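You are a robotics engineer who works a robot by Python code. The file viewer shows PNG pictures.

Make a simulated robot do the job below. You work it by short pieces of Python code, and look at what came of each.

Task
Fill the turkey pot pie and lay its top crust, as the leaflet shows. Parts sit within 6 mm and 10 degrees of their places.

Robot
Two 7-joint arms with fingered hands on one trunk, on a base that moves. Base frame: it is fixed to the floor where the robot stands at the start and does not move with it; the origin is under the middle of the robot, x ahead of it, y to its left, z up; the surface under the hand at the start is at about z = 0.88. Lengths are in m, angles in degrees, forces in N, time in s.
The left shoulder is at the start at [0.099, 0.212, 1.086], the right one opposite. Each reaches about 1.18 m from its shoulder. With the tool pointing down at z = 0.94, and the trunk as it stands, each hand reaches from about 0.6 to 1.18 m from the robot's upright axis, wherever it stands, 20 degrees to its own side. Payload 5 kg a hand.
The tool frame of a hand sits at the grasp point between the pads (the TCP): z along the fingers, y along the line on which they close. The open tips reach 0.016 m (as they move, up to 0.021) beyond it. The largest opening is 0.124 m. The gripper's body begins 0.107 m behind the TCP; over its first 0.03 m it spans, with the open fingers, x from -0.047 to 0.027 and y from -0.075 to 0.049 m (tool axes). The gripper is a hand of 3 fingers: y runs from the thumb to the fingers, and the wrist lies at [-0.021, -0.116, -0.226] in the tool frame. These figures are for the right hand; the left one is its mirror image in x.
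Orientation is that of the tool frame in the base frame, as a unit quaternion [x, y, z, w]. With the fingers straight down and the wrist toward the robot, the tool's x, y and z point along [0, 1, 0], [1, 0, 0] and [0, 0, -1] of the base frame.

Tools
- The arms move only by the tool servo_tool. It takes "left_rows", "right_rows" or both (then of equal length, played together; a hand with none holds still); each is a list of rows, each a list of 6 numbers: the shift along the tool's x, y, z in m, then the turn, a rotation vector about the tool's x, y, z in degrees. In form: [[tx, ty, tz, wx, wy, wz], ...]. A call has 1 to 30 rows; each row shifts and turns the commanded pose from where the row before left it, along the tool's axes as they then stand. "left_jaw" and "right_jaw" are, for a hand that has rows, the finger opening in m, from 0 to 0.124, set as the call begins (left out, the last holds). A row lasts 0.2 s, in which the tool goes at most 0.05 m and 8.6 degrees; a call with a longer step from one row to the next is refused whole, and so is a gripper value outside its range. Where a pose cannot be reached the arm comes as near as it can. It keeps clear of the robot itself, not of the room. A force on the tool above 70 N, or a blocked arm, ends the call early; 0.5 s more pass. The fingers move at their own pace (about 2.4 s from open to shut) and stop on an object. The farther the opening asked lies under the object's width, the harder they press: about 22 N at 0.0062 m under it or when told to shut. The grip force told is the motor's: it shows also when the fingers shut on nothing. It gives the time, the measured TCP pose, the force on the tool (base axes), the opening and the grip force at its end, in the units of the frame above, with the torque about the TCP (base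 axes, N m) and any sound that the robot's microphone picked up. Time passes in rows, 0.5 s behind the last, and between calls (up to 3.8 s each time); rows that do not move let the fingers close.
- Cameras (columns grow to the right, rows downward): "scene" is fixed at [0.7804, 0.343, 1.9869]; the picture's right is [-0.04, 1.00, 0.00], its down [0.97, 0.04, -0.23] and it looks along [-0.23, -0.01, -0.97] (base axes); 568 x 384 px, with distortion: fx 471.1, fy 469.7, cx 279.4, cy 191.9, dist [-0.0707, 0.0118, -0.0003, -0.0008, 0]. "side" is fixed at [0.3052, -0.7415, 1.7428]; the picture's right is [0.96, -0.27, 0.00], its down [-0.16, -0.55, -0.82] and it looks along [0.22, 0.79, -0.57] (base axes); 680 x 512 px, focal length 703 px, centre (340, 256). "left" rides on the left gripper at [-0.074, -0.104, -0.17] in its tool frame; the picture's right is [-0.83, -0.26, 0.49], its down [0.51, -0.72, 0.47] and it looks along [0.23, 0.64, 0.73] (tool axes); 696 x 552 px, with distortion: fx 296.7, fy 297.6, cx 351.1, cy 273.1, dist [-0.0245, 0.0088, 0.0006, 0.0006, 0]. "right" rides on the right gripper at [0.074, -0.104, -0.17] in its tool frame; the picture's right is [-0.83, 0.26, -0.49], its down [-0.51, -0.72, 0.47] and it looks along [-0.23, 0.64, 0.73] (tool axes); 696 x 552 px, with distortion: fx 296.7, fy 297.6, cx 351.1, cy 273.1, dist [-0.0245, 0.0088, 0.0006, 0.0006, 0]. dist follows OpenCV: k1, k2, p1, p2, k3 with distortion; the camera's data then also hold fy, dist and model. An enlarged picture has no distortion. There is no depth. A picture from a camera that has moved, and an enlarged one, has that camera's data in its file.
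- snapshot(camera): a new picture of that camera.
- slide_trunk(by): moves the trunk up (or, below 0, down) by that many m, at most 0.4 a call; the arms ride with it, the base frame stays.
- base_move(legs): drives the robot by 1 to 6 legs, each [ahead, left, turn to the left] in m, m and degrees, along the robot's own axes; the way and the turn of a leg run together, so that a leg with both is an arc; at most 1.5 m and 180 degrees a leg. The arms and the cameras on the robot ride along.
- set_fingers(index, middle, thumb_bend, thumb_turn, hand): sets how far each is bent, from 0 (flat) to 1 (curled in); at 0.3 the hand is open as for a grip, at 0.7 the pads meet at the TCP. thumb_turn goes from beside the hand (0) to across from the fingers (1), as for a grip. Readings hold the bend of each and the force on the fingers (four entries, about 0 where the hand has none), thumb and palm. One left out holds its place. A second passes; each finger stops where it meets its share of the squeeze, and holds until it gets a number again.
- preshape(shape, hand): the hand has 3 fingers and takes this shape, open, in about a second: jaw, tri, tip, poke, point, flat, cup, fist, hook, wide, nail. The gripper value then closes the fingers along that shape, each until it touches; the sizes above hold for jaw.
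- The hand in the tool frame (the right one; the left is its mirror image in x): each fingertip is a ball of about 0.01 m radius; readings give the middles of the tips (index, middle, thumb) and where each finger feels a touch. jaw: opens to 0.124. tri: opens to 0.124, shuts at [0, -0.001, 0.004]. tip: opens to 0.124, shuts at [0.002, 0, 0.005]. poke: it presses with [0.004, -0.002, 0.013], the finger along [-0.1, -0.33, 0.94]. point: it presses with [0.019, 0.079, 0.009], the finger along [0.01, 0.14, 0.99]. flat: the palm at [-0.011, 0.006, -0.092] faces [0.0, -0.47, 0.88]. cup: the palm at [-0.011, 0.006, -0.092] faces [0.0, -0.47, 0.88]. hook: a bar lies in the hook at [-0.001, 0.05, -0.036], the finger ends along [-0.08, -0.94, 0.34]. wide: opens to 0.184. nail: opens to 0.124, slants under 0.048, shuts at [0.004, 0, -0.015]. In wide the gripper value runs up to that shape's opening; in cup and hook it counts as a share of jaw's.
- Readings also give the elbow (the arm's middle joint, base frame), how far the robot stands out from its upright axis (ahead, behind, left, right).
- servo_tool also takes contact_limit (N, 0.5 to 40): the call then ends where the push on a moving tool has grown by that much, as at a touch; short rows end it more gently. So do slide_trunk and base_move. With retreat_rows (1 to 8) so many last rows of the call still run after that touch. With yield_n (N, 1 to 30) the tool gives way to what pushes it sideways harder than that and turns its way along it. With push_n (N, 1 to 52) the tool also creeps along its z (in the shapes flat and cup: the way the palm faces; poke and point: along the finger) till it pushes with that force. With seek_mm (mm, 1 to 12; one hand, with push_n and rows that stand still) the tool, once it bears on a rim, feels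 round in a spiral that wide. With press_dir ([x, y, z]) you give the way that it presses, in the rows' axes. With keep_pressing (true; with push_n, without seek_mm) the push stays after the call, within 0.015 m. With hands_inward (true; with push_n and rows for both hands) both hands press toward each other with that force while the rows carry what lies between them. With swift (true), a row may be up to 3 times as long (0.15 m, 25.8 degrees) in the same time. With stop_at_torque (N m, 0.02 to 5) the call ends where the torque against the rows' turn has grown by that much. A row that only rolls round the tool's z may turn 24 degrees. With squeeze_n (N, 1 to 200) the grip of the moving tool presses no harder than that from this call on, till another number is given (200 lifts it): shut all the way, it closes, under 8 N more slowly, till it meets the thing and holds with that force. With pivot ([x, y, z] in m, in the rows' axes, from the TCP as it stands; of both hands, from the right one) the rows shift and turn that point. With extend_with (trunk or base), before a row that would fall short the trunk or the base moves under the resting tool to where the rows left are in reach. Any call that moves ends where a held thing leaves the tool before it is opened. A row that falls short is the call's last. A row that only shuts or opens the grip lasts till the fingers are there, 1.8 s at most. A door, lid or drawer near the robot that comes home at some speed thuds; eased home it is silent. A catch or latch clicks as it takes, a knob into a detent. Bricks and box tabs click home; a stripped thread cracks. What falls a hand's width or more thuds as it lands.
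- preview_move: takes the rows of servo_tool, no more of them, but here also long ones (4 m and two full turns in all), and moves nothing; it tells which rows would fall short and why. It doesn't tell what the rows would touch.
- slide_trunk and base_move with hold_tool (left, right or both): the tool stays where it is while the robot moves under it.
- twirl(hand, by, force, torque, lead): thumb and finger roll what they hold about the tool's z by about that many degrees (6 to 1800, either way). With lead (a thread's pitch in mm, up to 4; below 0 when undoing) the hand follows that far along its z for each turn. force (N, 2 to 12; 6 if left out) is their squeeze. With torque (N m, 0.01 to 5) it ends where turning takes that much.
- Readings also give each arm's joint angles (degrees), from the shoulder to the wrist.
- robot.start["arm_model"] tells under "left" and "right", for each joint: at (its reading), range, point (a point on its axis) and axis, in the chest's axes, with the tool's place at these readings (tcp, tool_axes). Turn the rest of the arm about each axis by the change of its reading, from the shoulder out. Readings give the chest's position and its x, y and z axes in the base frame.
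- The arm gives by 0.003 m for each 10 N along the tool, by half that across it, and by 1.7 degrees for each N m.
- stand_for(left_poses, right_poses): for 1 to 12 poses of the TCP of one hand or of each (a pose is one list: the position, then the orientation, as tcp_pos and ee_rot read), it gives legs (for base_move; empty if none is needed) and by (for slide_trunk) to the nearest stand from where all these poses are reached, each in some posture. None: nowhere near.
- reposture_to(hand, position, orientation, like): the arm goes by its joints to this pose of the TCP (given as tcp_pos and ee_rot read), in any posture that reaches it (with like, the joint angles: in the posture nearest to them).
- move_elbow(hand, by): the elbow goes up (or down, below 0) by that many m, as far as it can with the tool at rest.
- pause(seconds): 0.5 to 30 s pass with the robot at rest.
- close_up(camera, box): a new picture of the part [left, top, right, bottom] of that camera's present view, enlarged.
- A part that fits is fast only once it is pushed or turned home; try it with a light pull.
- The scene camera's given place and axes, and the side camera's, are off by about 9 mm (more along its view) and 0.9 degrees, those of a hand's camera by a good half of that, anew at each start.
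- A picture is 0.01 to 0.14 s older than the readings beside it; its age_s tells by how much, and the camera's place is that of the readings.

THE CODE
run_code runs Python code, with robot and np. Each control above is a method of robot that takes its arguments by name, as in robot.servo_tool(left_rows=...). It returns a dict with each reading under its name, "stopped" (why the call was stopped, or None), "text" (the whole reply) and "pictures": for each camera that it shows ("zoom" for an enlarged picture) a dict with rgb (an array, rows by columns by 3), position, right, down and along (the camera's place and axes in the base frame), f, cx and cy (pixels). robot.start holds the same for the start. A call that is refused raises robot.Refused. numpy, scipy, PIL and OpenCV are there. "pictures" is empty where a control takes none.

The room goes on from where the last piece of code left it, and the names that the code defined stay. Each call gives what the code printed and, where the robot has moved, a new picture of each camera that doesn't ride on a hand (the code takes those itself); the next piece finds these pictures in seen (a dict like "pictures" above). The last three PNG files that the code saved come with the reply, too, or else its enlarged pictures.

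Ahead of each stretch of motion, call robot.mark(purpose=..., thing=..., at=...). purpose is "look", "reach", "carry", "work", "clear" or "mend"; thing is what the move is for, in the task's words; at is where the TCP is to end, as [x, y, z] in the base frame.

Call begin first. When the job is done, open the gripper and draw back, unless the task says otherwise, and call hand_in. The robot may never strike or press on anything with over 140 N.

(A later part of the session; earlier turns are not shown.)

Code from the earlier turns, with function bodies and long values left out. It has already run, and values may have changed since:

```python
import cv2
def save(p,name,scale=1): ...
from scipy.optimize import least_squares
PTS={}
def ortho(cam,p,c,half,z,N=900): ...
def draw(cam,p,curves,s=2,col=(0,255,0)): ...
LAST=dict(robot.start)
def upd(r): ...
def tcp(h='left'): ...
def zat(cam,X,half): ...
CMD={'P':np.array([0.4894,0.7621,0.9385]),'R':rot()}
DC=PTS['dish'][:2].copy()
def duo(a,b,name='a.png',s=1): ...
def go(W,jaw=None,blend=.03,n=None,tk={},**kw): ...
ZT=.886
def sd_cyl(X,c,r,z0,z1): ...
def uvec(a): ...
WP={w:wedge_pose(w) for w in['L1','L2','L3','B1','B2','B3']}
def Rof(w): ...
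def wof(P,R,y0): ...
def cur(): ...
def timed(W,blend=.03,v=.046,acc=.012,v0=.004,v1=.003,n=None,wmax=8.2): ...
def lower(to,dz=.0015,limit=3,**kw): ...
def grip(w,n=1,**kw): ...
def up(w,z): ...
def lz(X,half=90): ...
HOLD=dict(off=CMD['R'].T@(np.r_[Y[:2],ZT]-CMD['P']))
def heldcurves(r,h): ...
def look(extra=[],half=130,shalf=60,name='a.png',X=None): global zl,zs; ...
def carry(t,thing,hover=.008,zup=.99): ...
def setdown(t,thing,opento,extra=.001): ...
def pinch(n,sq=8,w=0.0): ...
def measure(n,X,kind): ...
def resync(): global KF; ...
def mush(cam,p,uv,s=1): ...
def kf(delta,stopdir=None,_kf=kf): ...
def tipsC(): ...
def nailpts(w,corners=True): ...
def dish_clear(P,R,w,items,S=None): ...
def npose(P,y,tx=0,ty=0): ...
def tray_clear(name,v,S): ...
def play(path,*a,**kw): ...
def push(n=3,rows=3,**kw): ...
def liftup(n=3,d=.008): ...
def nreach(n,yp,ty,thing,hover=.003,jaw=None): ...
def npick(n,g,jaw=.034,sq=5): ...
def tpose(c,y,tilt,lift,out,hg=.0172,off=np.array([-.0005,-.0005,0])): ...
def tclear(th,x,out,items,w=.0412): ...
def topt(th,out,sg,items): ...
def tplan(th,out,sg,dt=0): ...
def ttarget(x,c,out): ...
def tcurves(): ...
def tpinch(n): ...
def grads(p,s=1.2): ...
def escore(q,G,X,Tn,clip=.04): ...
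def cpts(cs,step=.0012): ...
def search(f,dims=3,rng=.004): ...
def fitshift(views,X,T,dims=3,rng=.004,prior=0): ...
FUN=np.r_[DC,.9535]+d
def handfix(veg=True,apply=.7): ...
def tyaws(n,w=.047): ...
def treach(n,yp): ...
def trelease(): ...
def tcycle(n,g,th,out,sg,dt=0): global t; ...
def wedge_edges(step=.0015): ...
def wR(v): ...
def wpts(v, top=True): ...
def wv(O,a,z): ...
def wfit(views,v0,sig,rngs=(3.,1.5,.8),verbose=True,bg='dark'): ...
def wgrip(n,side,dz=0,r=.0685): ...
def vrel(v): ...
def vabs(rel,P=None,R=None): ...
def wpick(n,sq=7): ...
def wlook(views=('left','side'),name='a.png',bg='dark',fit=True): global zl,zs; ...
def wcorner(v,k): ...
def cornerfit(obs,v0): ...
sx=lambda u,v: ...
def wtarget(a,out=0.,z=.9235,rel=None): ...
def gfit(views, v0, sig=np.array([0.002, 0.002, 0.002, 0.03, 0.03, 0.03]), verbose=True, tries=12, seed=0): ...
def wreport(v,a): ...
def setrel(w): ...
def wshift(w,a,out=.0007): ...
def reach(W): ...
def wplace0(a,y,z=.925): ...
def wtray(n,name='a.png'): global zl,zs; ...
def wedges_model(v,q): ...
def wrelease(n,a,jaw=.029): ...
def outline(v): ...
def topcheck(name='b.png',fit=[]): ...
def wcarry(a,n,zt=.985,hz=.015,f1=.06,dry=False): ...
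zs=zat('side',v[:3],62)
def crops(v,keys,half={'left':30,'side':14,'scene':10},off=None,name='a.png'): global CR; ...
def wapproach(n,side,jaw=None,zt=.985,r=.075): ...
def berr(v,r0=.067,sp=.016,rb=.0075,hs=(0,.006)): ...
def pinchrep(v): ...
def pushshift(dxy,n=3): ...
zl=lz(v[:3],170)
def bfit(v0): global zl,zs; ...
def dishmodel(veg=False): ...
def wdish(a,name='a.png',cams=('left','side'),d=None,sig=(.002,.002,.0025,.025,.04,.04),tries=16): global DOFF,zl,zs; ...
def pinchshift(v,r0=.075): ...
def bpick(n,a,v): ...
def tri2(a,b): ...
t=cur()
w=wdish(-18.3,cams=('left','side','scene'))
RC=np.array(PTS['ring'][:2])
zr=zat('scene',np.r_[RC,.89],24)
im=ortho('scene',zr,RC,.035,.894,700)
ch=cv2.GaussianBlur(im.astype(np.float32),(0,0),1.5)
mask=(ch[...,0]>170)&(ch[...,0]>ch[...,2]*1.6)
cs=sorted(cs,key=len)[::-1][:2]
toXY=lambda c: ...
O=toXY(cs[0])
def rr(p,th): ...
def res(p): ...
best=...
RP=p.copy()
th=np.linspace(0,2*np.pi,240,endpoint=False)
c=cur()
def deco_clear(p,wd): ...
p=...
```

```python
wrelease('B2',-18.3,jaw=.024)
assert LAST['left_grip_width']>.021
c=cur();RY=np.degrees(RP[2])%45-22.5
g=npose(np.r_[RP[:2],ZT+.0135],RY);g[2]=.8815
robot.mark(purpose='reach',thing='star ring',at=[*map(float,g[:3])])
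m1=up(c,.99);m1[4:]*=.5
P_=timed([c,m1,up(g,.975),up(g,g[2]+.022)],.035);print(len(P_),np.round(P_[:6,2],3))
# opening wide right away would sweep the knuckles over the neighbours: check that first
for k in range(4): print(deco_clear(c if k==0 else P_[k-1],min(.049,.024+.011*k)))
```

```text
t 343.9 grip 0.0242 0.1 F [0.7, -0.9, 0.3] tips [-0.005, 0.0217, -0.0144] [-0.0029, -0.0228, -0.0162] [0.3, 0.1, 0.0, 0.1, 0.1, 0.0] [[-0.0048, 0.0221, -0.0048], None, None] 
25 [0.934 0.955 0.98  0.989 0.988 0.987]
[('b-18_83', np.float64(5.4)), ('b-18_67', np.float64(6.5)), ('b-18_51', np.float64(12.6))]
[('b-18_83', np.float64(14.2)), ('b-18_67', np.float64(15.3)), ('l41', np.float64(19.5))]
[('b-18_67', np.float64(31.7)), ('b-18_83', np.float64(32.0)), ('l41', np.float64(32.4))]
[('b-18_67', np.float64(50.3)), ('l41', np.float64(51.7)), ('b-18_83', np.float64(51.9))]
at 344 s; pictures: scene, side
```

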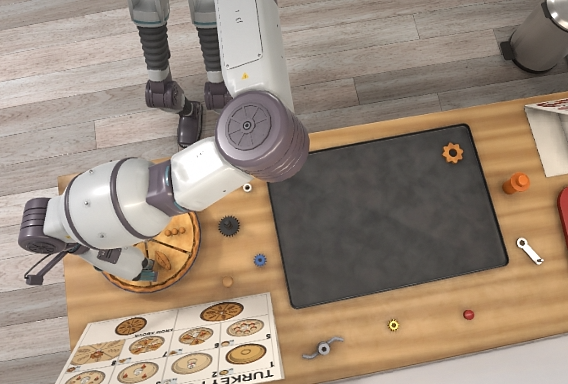

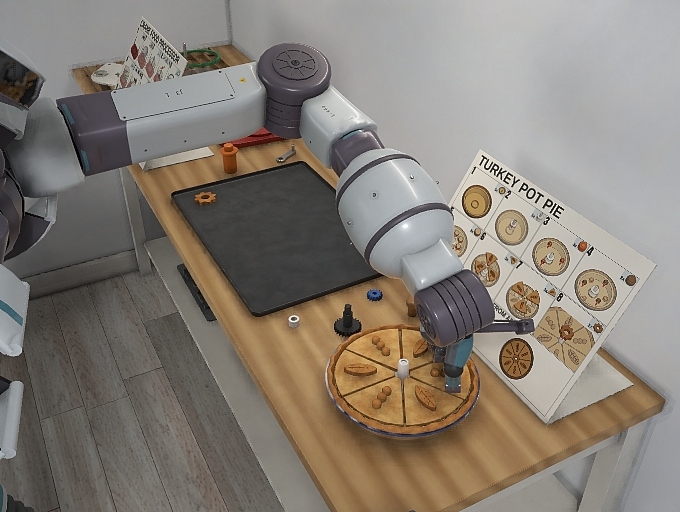

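```python
r=go([m1,up(g,.975),up(g,g[2]+.028)],blend=.035)
def rpts(s,top=True,n=120):
    # s: x,y,z underside, lobe direction, roll, pitch
    th=np.linspace(0,2*np.pi,n,endpoint=False);r_=.02326+.0029*np.cos(8*th);dr=-.0029*8*np.sin(8*th)
    O=np.c_[r_*np.cos(th),r_*np.sin(th),0*th];T=np.c_[dr*np.cos(th)-r_*np.sin(th),dr*np.sin(th)+r_*np.cos(th),0*th];T/=np.linalg.norm(T,axis=1,keepdims=True)
    t2=th[::2];I=.01075*np.c_[np.cos(t2),np.sin(t2),0*t2];TI=np.c_[np.sin(t2),-np.cos(t2),0*t2]
    R=wR(s);return s[:3]+(np.vstack([O,I])+[0,0,.008*top])@R.T,np.vstack([T,TI])@R.T
def ring_model(s,q):
    X,T=rpts(s);B,_=rpts(s,False);N=np.cross(T,wR(s)[:,2]);D=q['position']-X;fr=np.einsum('ij,ij->i',N,D)/np.linalg.norm(D,axis=1)>.15
    return np.vstack([X,B[fr]]),np.vstack([T,T[fr]])
def rfit(views,s0,sig,tries=12):
    global wedges_model
    keep=wedges_model;wedges_model=ring_model
    try: return gfit(views,s0,sig=np.array(sig),tries=tries)
    finally: wedges_model=keep
RS=np.array([RP[0],RP[1],ZT,RP[2],0,0])
def rtray():
    global zl,zs
    zl=lz(RS[:3],100);zs=zat('side',RS[:3],57)
    s=rfit([('left',zl,np.zeros(3))],RS,(.002,.002,.0008,.03,.002,.002))
    duo(draw('left',zl,[rpts(s)[0]],1),draw('side',zs,[rpts(RS)[0][::2]],1));return s
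s=rtray();topcheck(fit=['L1','L2','L3','B1','B2','B3'])
```

```text
t 349.2 rows 24 err [ 0.9 -0.5  0.2  0.2 -0.  -0.2  0.4 -0.6  1.   0.1 -0.  -0.2] cmd [ 0.4032  0.7452  0.9098 -9.8801  0.0034  0.015 ] F [0.5, -0.7, -0.2] w 0.0249 g 0.1 q [ 132.  118. -118.  102.   97.  -49.  -32.] elb [-0.12  0.65  1.2 ] 
gfit score 184 d [-1.3  1.3 -0.1] [0.44 0.   0.01]
L1 t+ rad 1.3 tan -0.7 z 0.1 | t- rad 1.3 tan -0.7 z 0.1 | c+ rad 0.9 tan -0.1 z 0.2 | c- rad 1.7 tan -0.1 z 0.2 | dir 0.4 tilt [-0.  -0.1]
L2 t+ rad 0.9 tan -0.3 z 0.2 | t- rad 1.0 tan -0.3 z 0.2 | c+ rad 0.5 tan 0.5 z 0.2 | c- rad 1.4 tan 0.5 z 0.3 | dir 0.5 tilt [-0. -0.]
L3 t+ rad -0.2 tan 0.5 z -0.1 | t- rad -0.2 tan 0.5 z -0.1 | c+ rad -0.6 tan 1.2 z -0.1 | c- rad 0.2 tan 1.2 z -0.1 | dir 0.5 tilt [-0. -0.]
B1 t+ rad 0.3 tan -1.6 z 0.1 | t- rad 0.4 tan -1.6 z 0.1 | c+ rad -0.0 tan -1.0 z 0.2 | c- rad 0.7 tan -1.0 z 0.1 | dir 0.4 tilt [ 0.1 -0. ]
B2 t+ rad 1.7 tan 0.1 z 0.1 | t- rad 1.8 tan 0.1 z 0.1 | c+ rad 1.7 tan 0.3 z 0.1 | c- rad 1.8 tan 0.3 z 0.1 | dir 0.1 tilt [-0. -0.]
B3 t+ rad 1.4 tan -0.2 z 0.3 | t- rad 1.5 tan -0.2 z 0.3 | c+ rad 0.8 tan 0.8 z 0.4 | c- rad 2.0 tan 0.8 z 0.3 | dir 0.7 tilt [ 0. -0.]
at 349 s; pictures: scene, side, a.png, b.png
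```

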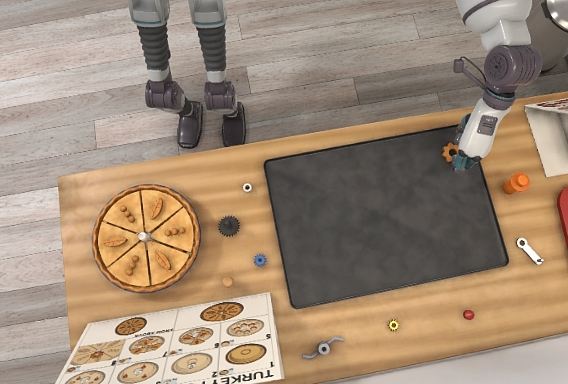

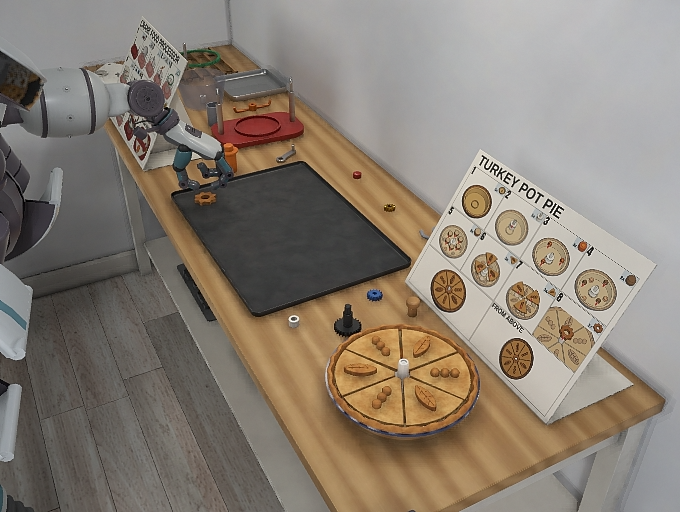

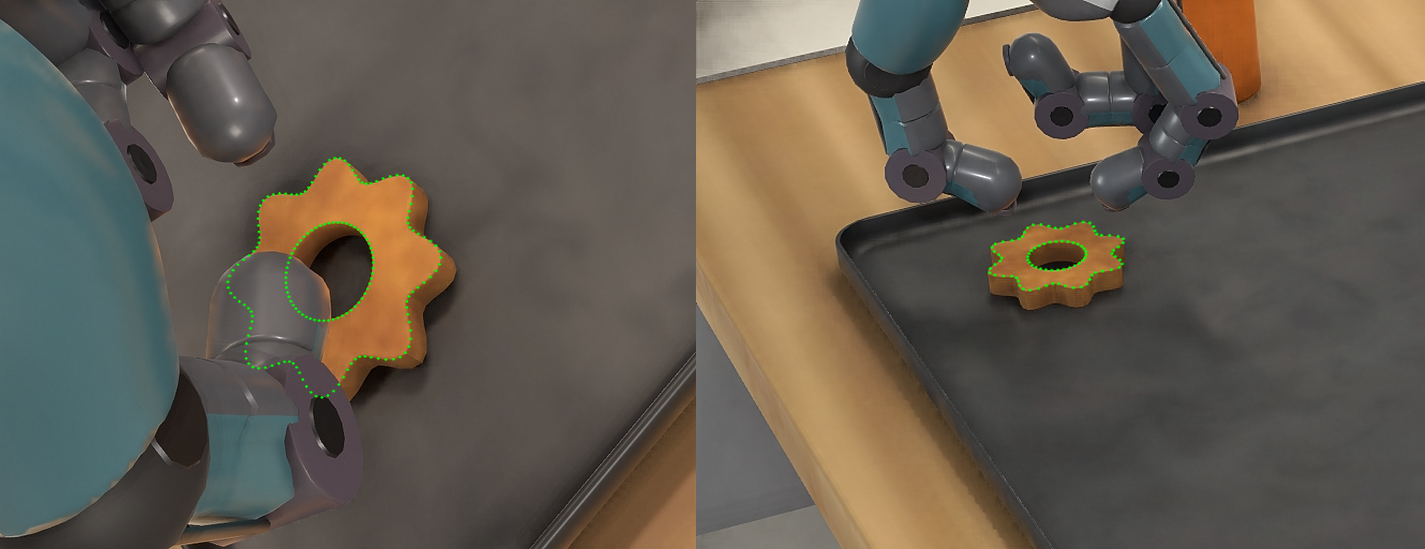

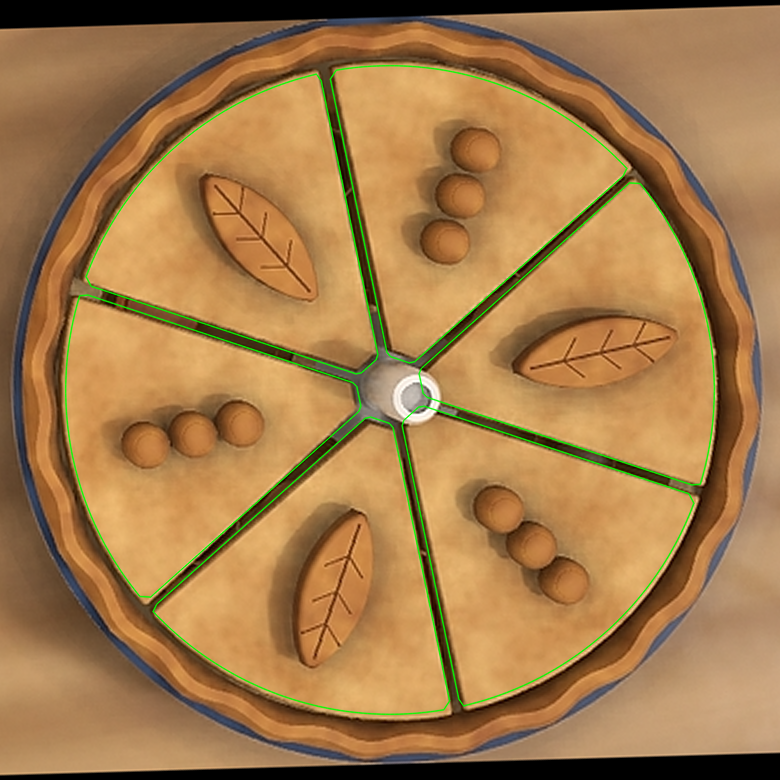

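```python
def rshift(s): return s[:2]-(CMD['P']+CMD['R']@np.array([-.0030,-.0010,-.012]))[:2]
print(rshift(s),rshift(RS))
t=up(cur(),g[2]+.011);t[:2]+=(rshift(s)+rshift(RS))/2
r=lower(t,dz=.004,limit=4,jaw=.048)
s=rtray();print(rshift(s),LAST['left_fingertips'],tray_clear('ring',up(cur(),.8815),nailpts(LAST['left_grip_width'])))
```

```text
[-0.00186042  0.00077243] [-0.0005125 -0.0005161]
t 350.6 rows 5 err [ 0.7  0.6 -1.3  0.2  0.1 -0.2 -0.9 -1.6 -0.2  0.1 -0.1 -0.2] cmd [ 0.402   0.7452  0.8923 -9.889   0.0042  0.0174] F [0.1, 0.2, 0.1] w 0.0483 g 0.1 q [ 134.  118. -121.  101.   97.  -47.  -33.] elb [-0.12  0.65  1.2 ] 
gfit score 215 d [-0.9  0.9 -0.1] [0.25 0.01 0.  ]
[-0.00028746  0.00030052] [[-0.0027, 0.0344, -0.0141], [0.0128, -0.0036, -0.0572], [-0.0032, -0.0353, -0.0174]] (np.float64(0.0027062031544636757), 'rim0')
at 351 s; pictures: scene, side, a.png
```

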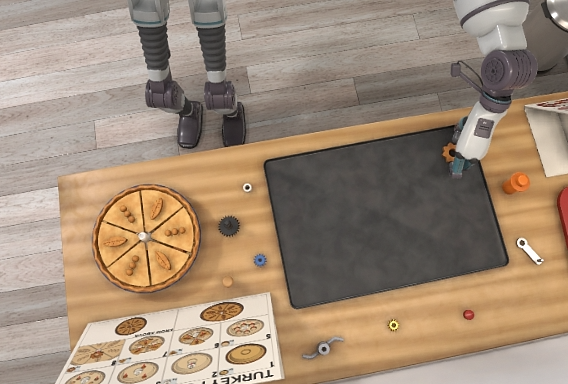

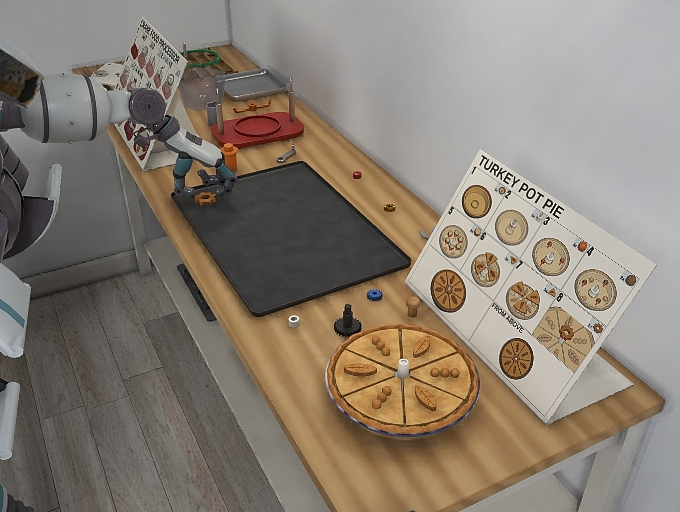

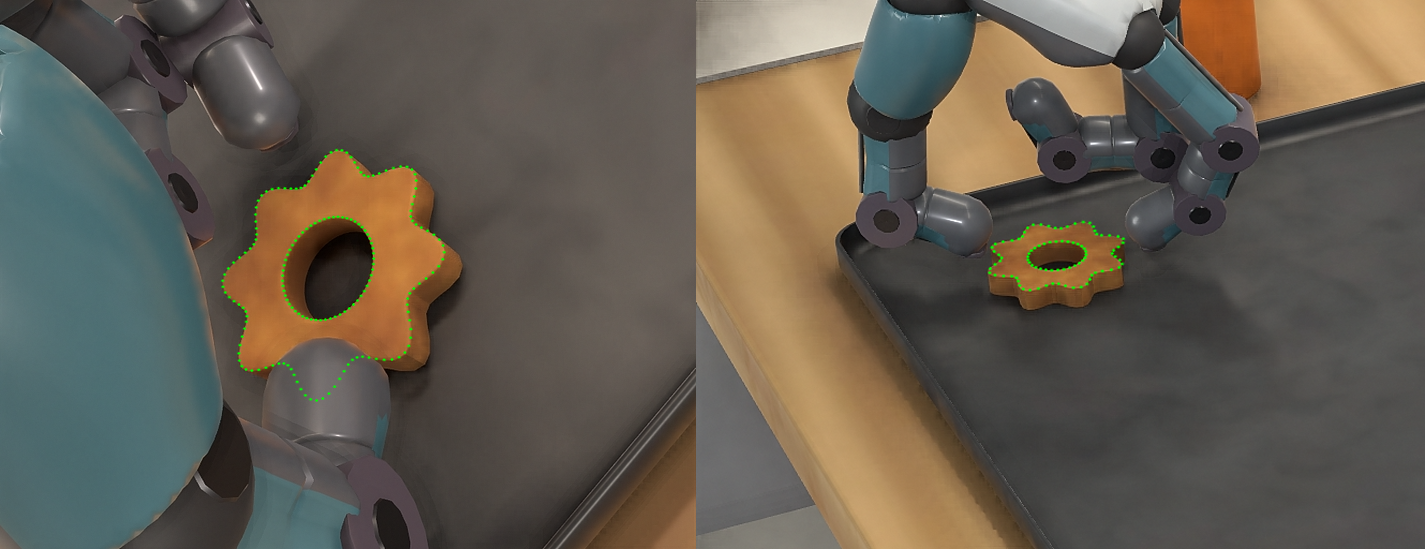

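```python
d=CMD['R'].T@[0,0,-1.];z0=tcp()[2];sh=rshift(s)*.7;s1=CMD['R'].T@np.r_[sh,-.003]
r=upd(robot.servo_tool(left_rows=[[*map(float,s1),0,0,0]]+[[0.]*6]*4,push_n=3,press_dir=list(map(float,d))))
CMD['P']=CMD['P']+np.r_[sh,tcp()[2]-z0];kf(np.r_[sh,0],np.array([0,0,.002]));print(r['time'],r['left_tcp_pos'],r['left_finger forces'],r.get('left_touch') if 'left_touch' in r['text'] else None,r['stopped'],r['left_wrist_force'])
assert tcp()[2]<.8855
r=push(3,rows=1,left_jaw=0.0,squeeze_n=5)
s=rtray();print(rshift(s),cur())
```

```text
351.9 [0.4023, 0.7443, 0.8839] [0.1, 0.0, 0.0, 0.1, 0.0, 0.0] None None [0.2, -0.7, -0.2]
t 353.2 push tcp [0.402, 0.7445, 0.8844] dz 0.5 w 0.0413 5.3 F [0.6, 1.2, 2.6] None tips [-0.0038, 0.0298, -0.0152] [-0.0028, -0.0322, -0.0159] [5.5, 0.1, 0.1, 0.0, 4.5, 0.1] [[-0.0044, 0.0254, -0.0084], None, [-0.0003, -0.0241, -0.0063]]  []
gfit score 219 d [ 0.8 -0.5 -0.3] [-0.73 -0.    0.01]
[ 0.00138866 -0.00122085] [ 0.40210621  0.74535092  0.88475434 -9.91209619 -0.00773888  0.02417057]
at 353 s; pictures: scene, side, a.png
```

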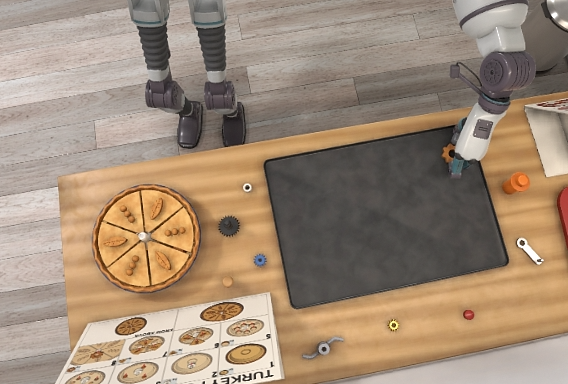

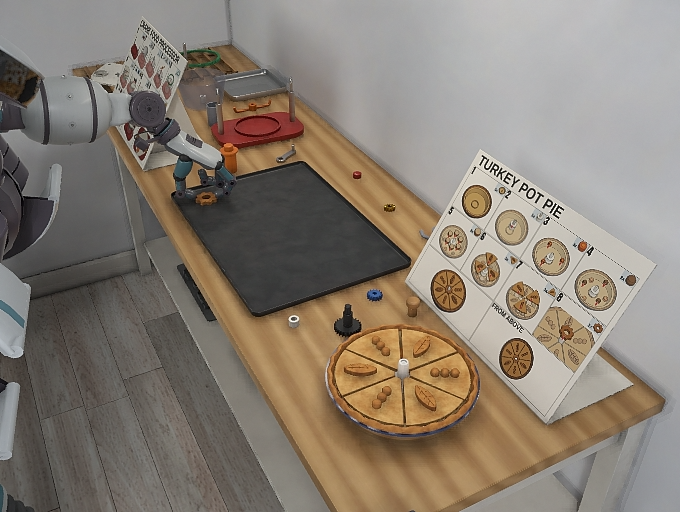

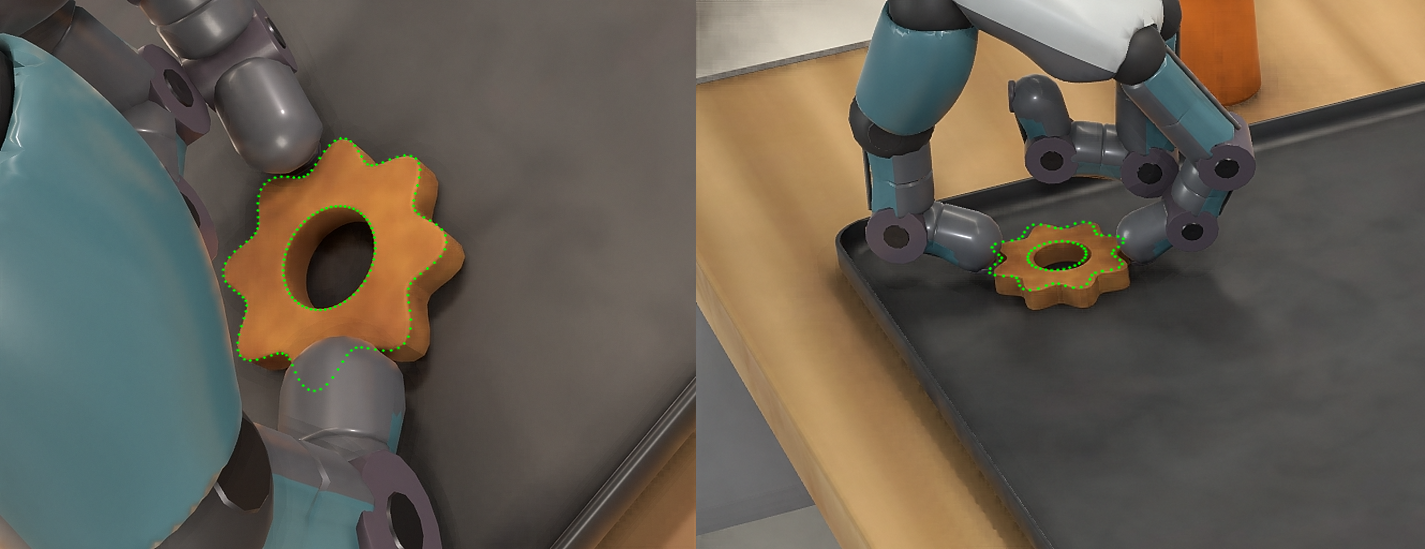

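```python
HOLD['rel']=vrel(s)
robot.mark(purpose='carry',thing='star ring',at=[float(FUN[0]),float(FUN[1]),.927])
r=liftup()
def rlook(cams=('left','side'),d=np.zeros(3),sig=(.0015,.0015,.002,.03,.06,.06),name='a.png'):
    global zl,zs
    v=vabs(HOLD['rel']);zl=lz(v[:3],100);zs=zat('side',v[:3],45)
    V={'left':('left',zl,d),'side':('side',zs,np.zeros(3))}
    if 'scene' in cams: V['scene']=('scene',zat('scene',v[:3],40),np.zeros(3))
    v0=v.copy();v0[:3]-=d;s=rfit([V[c] for c in cams],v0,sig,tries=16);print(np.round(s[:3],4),np.round(np.degrees(s[3:]),1))
    duo(draw('left',zl,[rpts(s)[0]+d],1),draw('side',zs,[rpts(s)[0][::2]],1),name,1.25);return s
s=rlook()
```

```text
t 354.2 rows 3 err [ 0.4  0.3 -0.8  0.1 -0.  -0.1  0.2 -0.  -0.4  0.1 -0.1 -0.1] cmd [ 0.4022  0.7454  0.9085 -9.9175 -0.0088  0.0325] F [-0.2, 0.2, -0.6] w 0.0408 g 4.7 q [ 132.  118. -118.  101.   97.  -49.  -32.] elb [-0.12  0.65  1.2 ] 
  tips [-0.0038, 0.0298, -0.0152] [-0.0028, -0.0322, -0.0159] [4.1, 0.0, 0.0, 0.0, 4.0, 0.0] [[-0.0032, 0.0248, -0.0056], None, [-0.001, -0.0236, -0.0065]]
gfit score 363 d [ 0.1 -0.3 -0.3] [-0.    1.82  1.33]
[0.4021 0.741  0.9091] [11.9  1.8  1.3]
at 354 s; pictures: scene, side, a.png
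```

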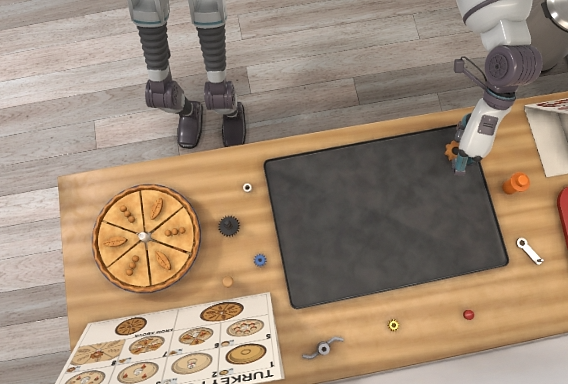

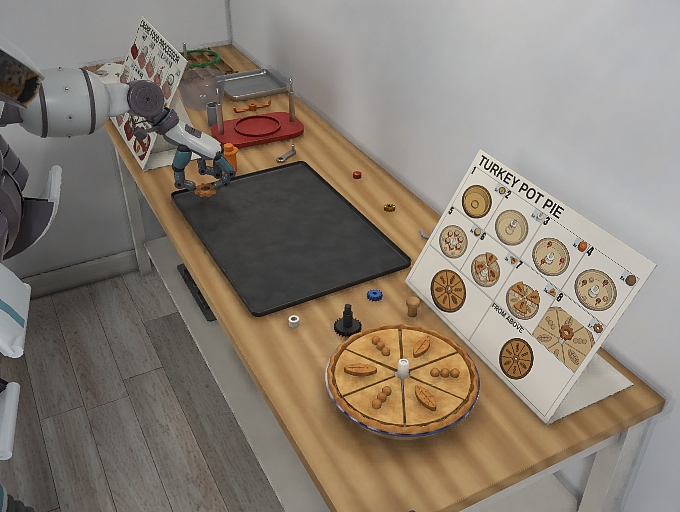

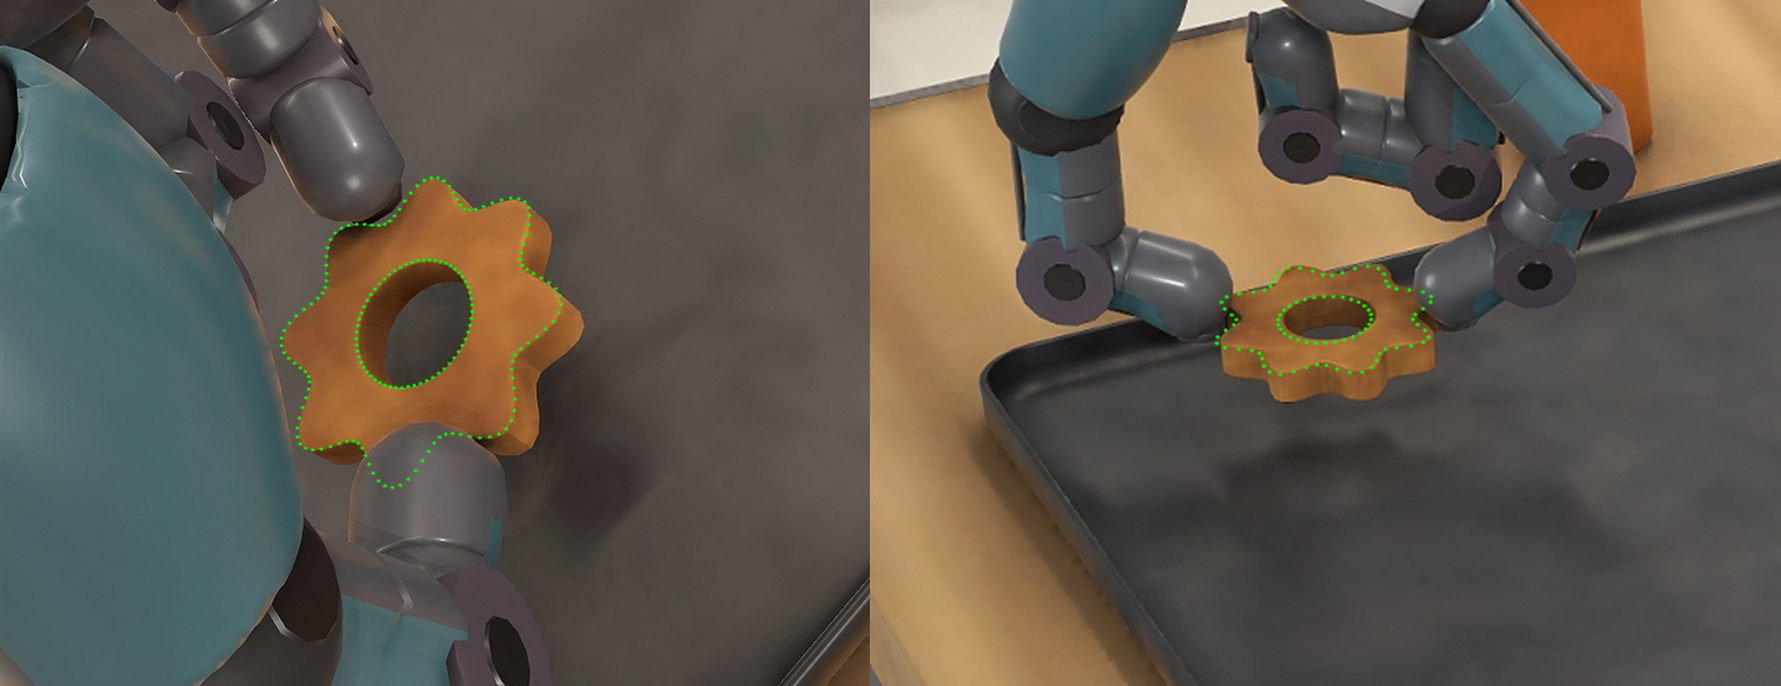

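```python
HOLD['rel']=vrel(s)
def rtarget(z,xy=None):
    xy=FUN[:2] if xy is None else xy
    vt=np.r_[xy,z,np.radians(-33.3),0,0];rel=HOLD['rel'];R=wR(vt)@rel[1].T;return wof(vt[:3]-R@rel[0],R,-55)
h=rtarget(.9545+.009);c=cur();print(h)
m1=up(c,.99);m2=up(h,1.0);m1[:2]+=(m2-c)[:2]*.02
r=go([m1,m2,h],blend=.04)
def rdish(name='a.png',cams=('left','side','scene'),sig=(.0015,.0015,.002,.03,.04,.04)):
    global zl,DOFF
    zl=lz(np.r_[DC,.925],200);DOFF=handfix(veg=False,apply=0)
    s=rlook(cams,DOFF,sig,name);print('ring - stem',np.round((s[:2]-FUN[:2])*1000,1),'above crust %.1f'%((s[2]-.9285)*1000));return s
s=rdish()
```

```text
[  0.63758386   0.02587649   0.96274133 -55.11668764  -1.93163011  -1.16075505]
t 359.3 rows 23 err [ 1.  -0.8 -0.2  0.   0.3  0.3  0.   0.9 -0.  -0.   0.3  0.1] cmd [  0.6378   0.0259   0.9626 -55.0986  -1.9172  -1.1798] F [-0.5, -0.7, 1.2] w 0.0409 g 4.8 q [ 120.   45. -113.  116.   71.  -35.   26.] elb [0.42 0.53 1.33] 
hand offset [-0.25 -0.   -2.  ] 832
gfit score 376 d [ 0.6  0.3 -0.2] [ 0.11 -0.74  0.68]
[0.635  0.0232 0.9612] [-33.2  -0.8   0.7]
ring - stem [0.6 0.3] above crust 32.7
at 359 s; pictures: scene, side, a.png
```

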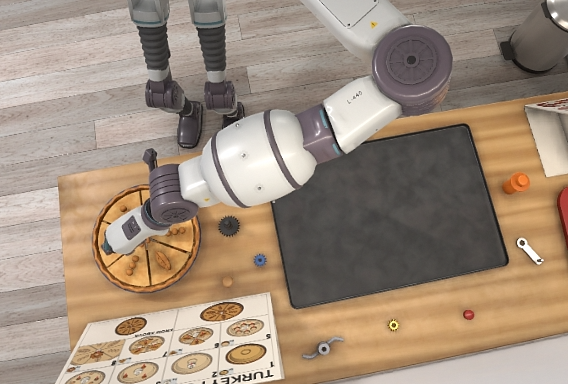

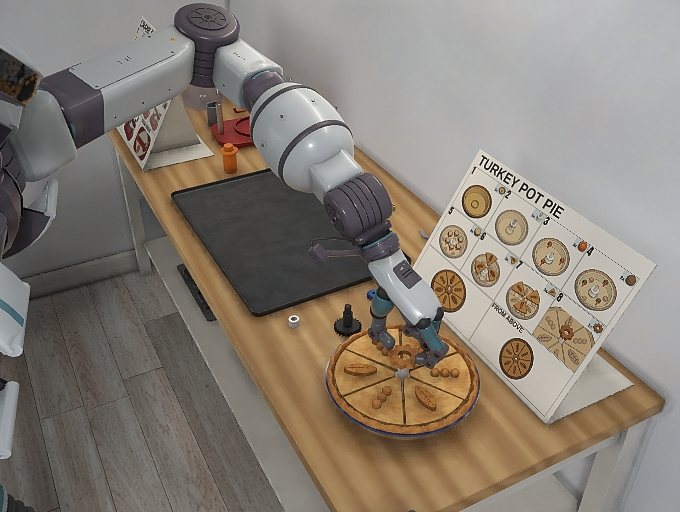

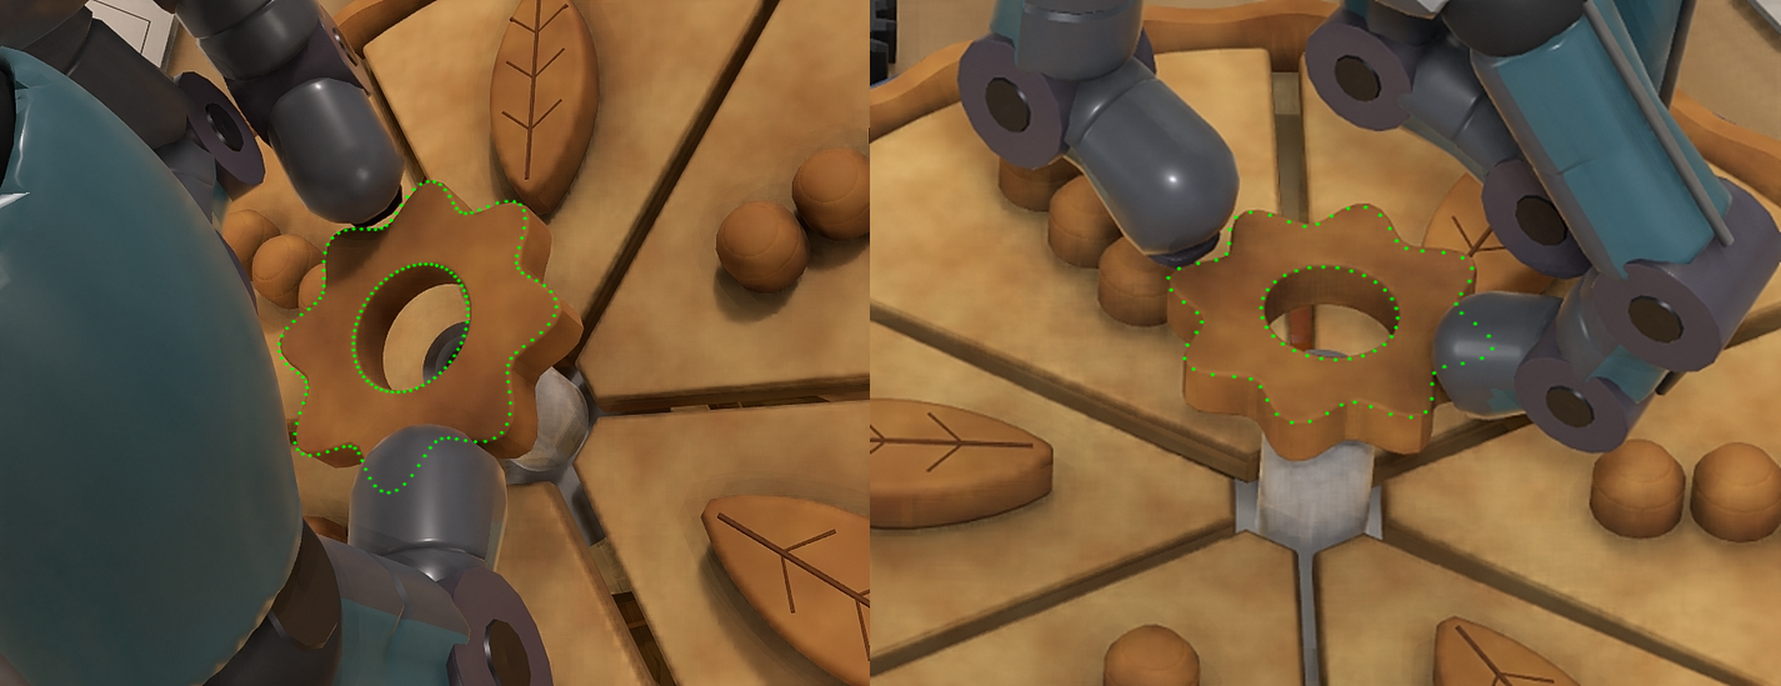

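```python
setrel(s);t=cur();t[:2]-=(s[:2]-FUN[:2])*.7;t[2]-=s[2]-.9535
r=lower(t,dz=.0013,limit=2.0)
s=rdish()
```

```text
t 360.8 rows 6 err [ 0.2 -1.1 -2.  -0.1  0.2  0.2 -1.4 -0.5  1.  -0.1  0.3  0.2] cmd [  0.6373   0.0256   0.9548 -55.0963  -1.9065  -1.1973] F [0.4, 0.3, 0.7] w 0.0409 g 5.0 q [ 119.   45. -113.  116.   70.  -35.   27.] elb [0.42 0.52 1.32] 
hand offset [-1.75  0.25 -1.25] 830
gfit score 437 d [ 0.3 -0.3 -0.5] [-0.3   0.95 -0.77]
[0.6333 0.0228 0.9536] [-33.5   0.2  -0.1]
ring - stem [-1.2 -0.1] above crust 25.1
at 361 s; pictures: scene, side, a.png
```

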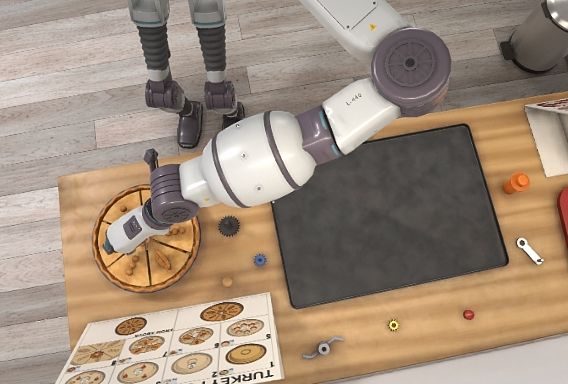

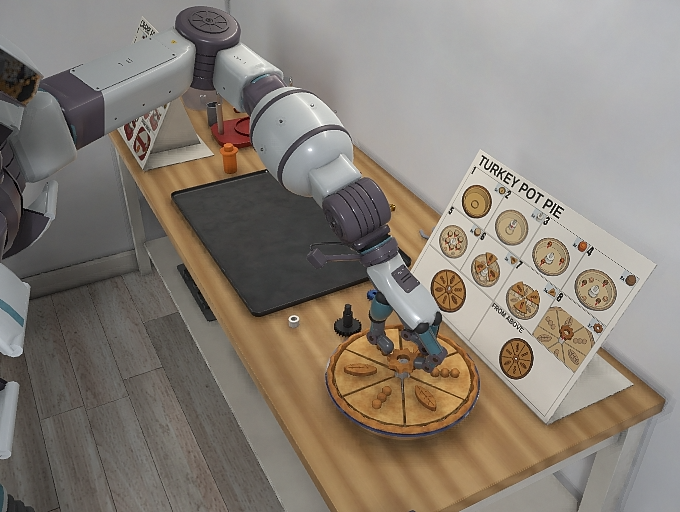

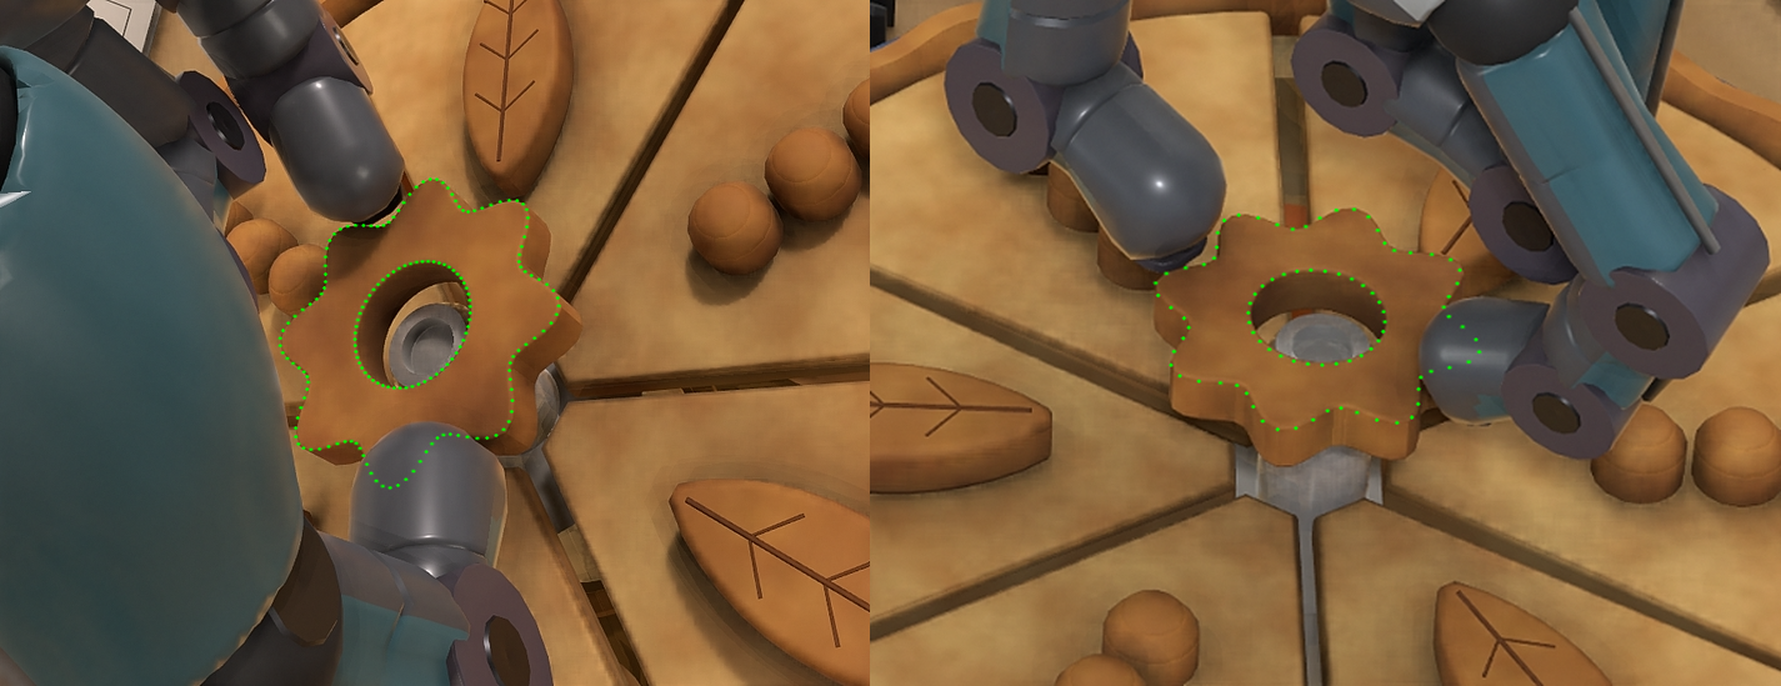

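```python
setrel(s);c=cur();t=c.copy();t[:2]-=(s[:2]-FUN[:2])*.8
dzs=np.cumsum([.001,.0015,.002,.0025,.003,.003,.003,.0025,.002,.0015,.0012,.001,.001,.001,.001]);print(dzs[-1])
path=[]
for i,dz in enumerate(dzs):
    p=c+(t-c)*min(1,(i+1)/2);p[2]=c[2]-dz;path.append(p)
print(deco_clear(up(t,c[2]-.0251),.041),deco_clear(up(t,c[2]-.0251),.049))
r=play(np.array(path),contact_limit=2.2)
s=rdish()
```

```text
0.027200000000000002
[('b101_51', np.float64(5.1)), ('stem', np.float64(7.9)), ('l-78', np.float64(9.0))] [('b101_51', np.float64(4.6)), ('stem', np.float64(7.9)), ('b101_67', np.float64(8.7))]
t 364.2 rows 15 err [ 1.3  0.1  1.  -0.1  0.2  0.1 -0.9 -0.7  1.3 -0.1  0.1  0.1] cmd [  0.6383   0.0256   0.9299 -55.0877  -1.9067  -1.211 ] F [0.1, 0.3, 0.2] w 0.0408 g 5.3 q [ 117.   44. -114.  115.   67.  -33.   28.] elb [0.42 0.52 1.3 ] STOP stopped in row 14 (left hand): the force on the tool changed
hand offset [-1.   -0.   -0.25] 780
gfit score 360 d [ 0.4 -0.3 -0.2] [-0.28  0.34 -0.16]
[0.6355 0.0223 0.9294] [-33.7   0.5  -0.2]
ring - stem [ 1.  -0.6] above crust 0.9
at 364 s; pictures: scene, side, a.png
```

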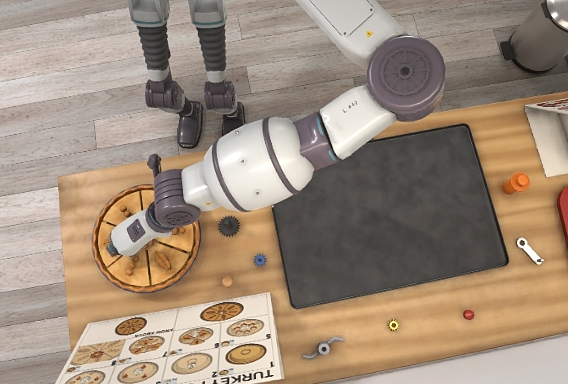

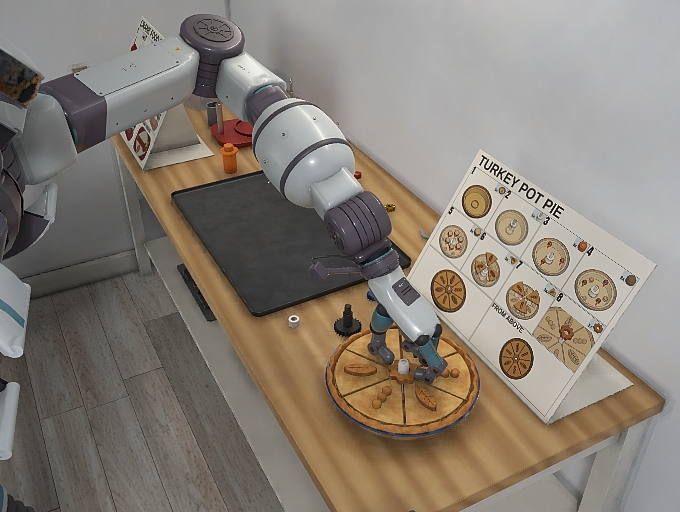

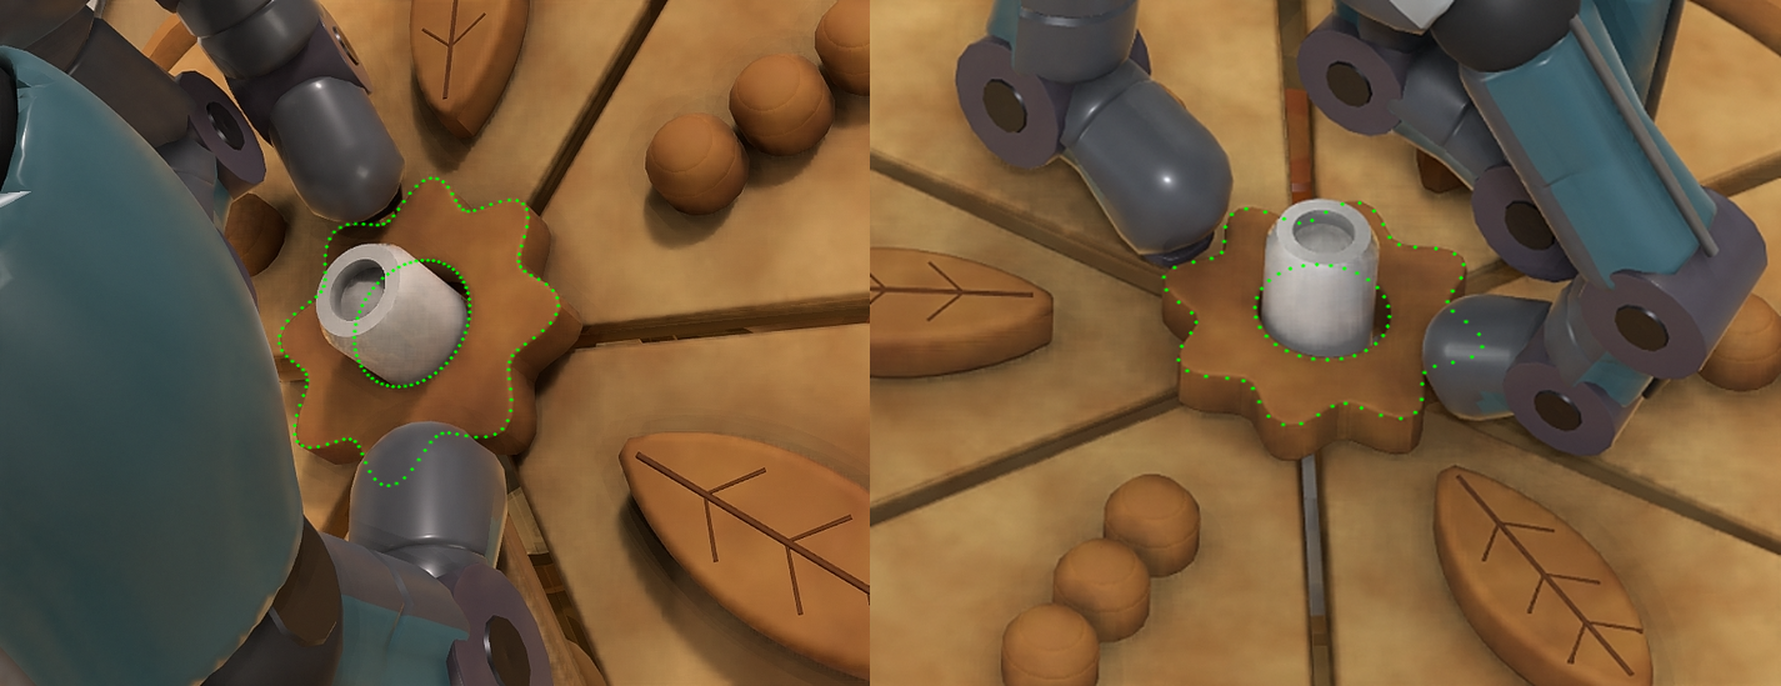

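```python
c=cur();PARK=np.array([.56,.33,1.03,-30,0,0])
robot.mark(purpose='clear',thing='star ring',at=[*map(float,PARK[:3])])
r=grip(.048,n=1);assert r['left_grip_width']>.045
r=go([up(c,.985)])
look(X=np.r_[DC,.93],half=200,shalf=75)
duo(zl,zs)
```

```text
t 365.5 grip 0.0482 0.1 F [0.5, 0.8, 0.0] tips [-0.003, 0.0345, -0.0159] [-0.0024, -0.035, -0.016] [0.0, 0.1, 0.1, 0.0, 0.0, 0.0] None 
t 367.0 rows 5 err [ 1.8  1.   1.1 -0.1 -0.   0.1  0.   0.8  1.6 -0.2 -0.1  0.1] cmd [  0.6385   0.0257   0.9855 -55.0746  -1.917   -1.2152] F [-0.3, 0.6, 1.1] w 0.0482 g 0.0 q [ 122.   45. -112.  117.   74.  -36.   25.] elb [0.41 0.53 1.34]
at 367 s; pictures: scene, side, a.png
```

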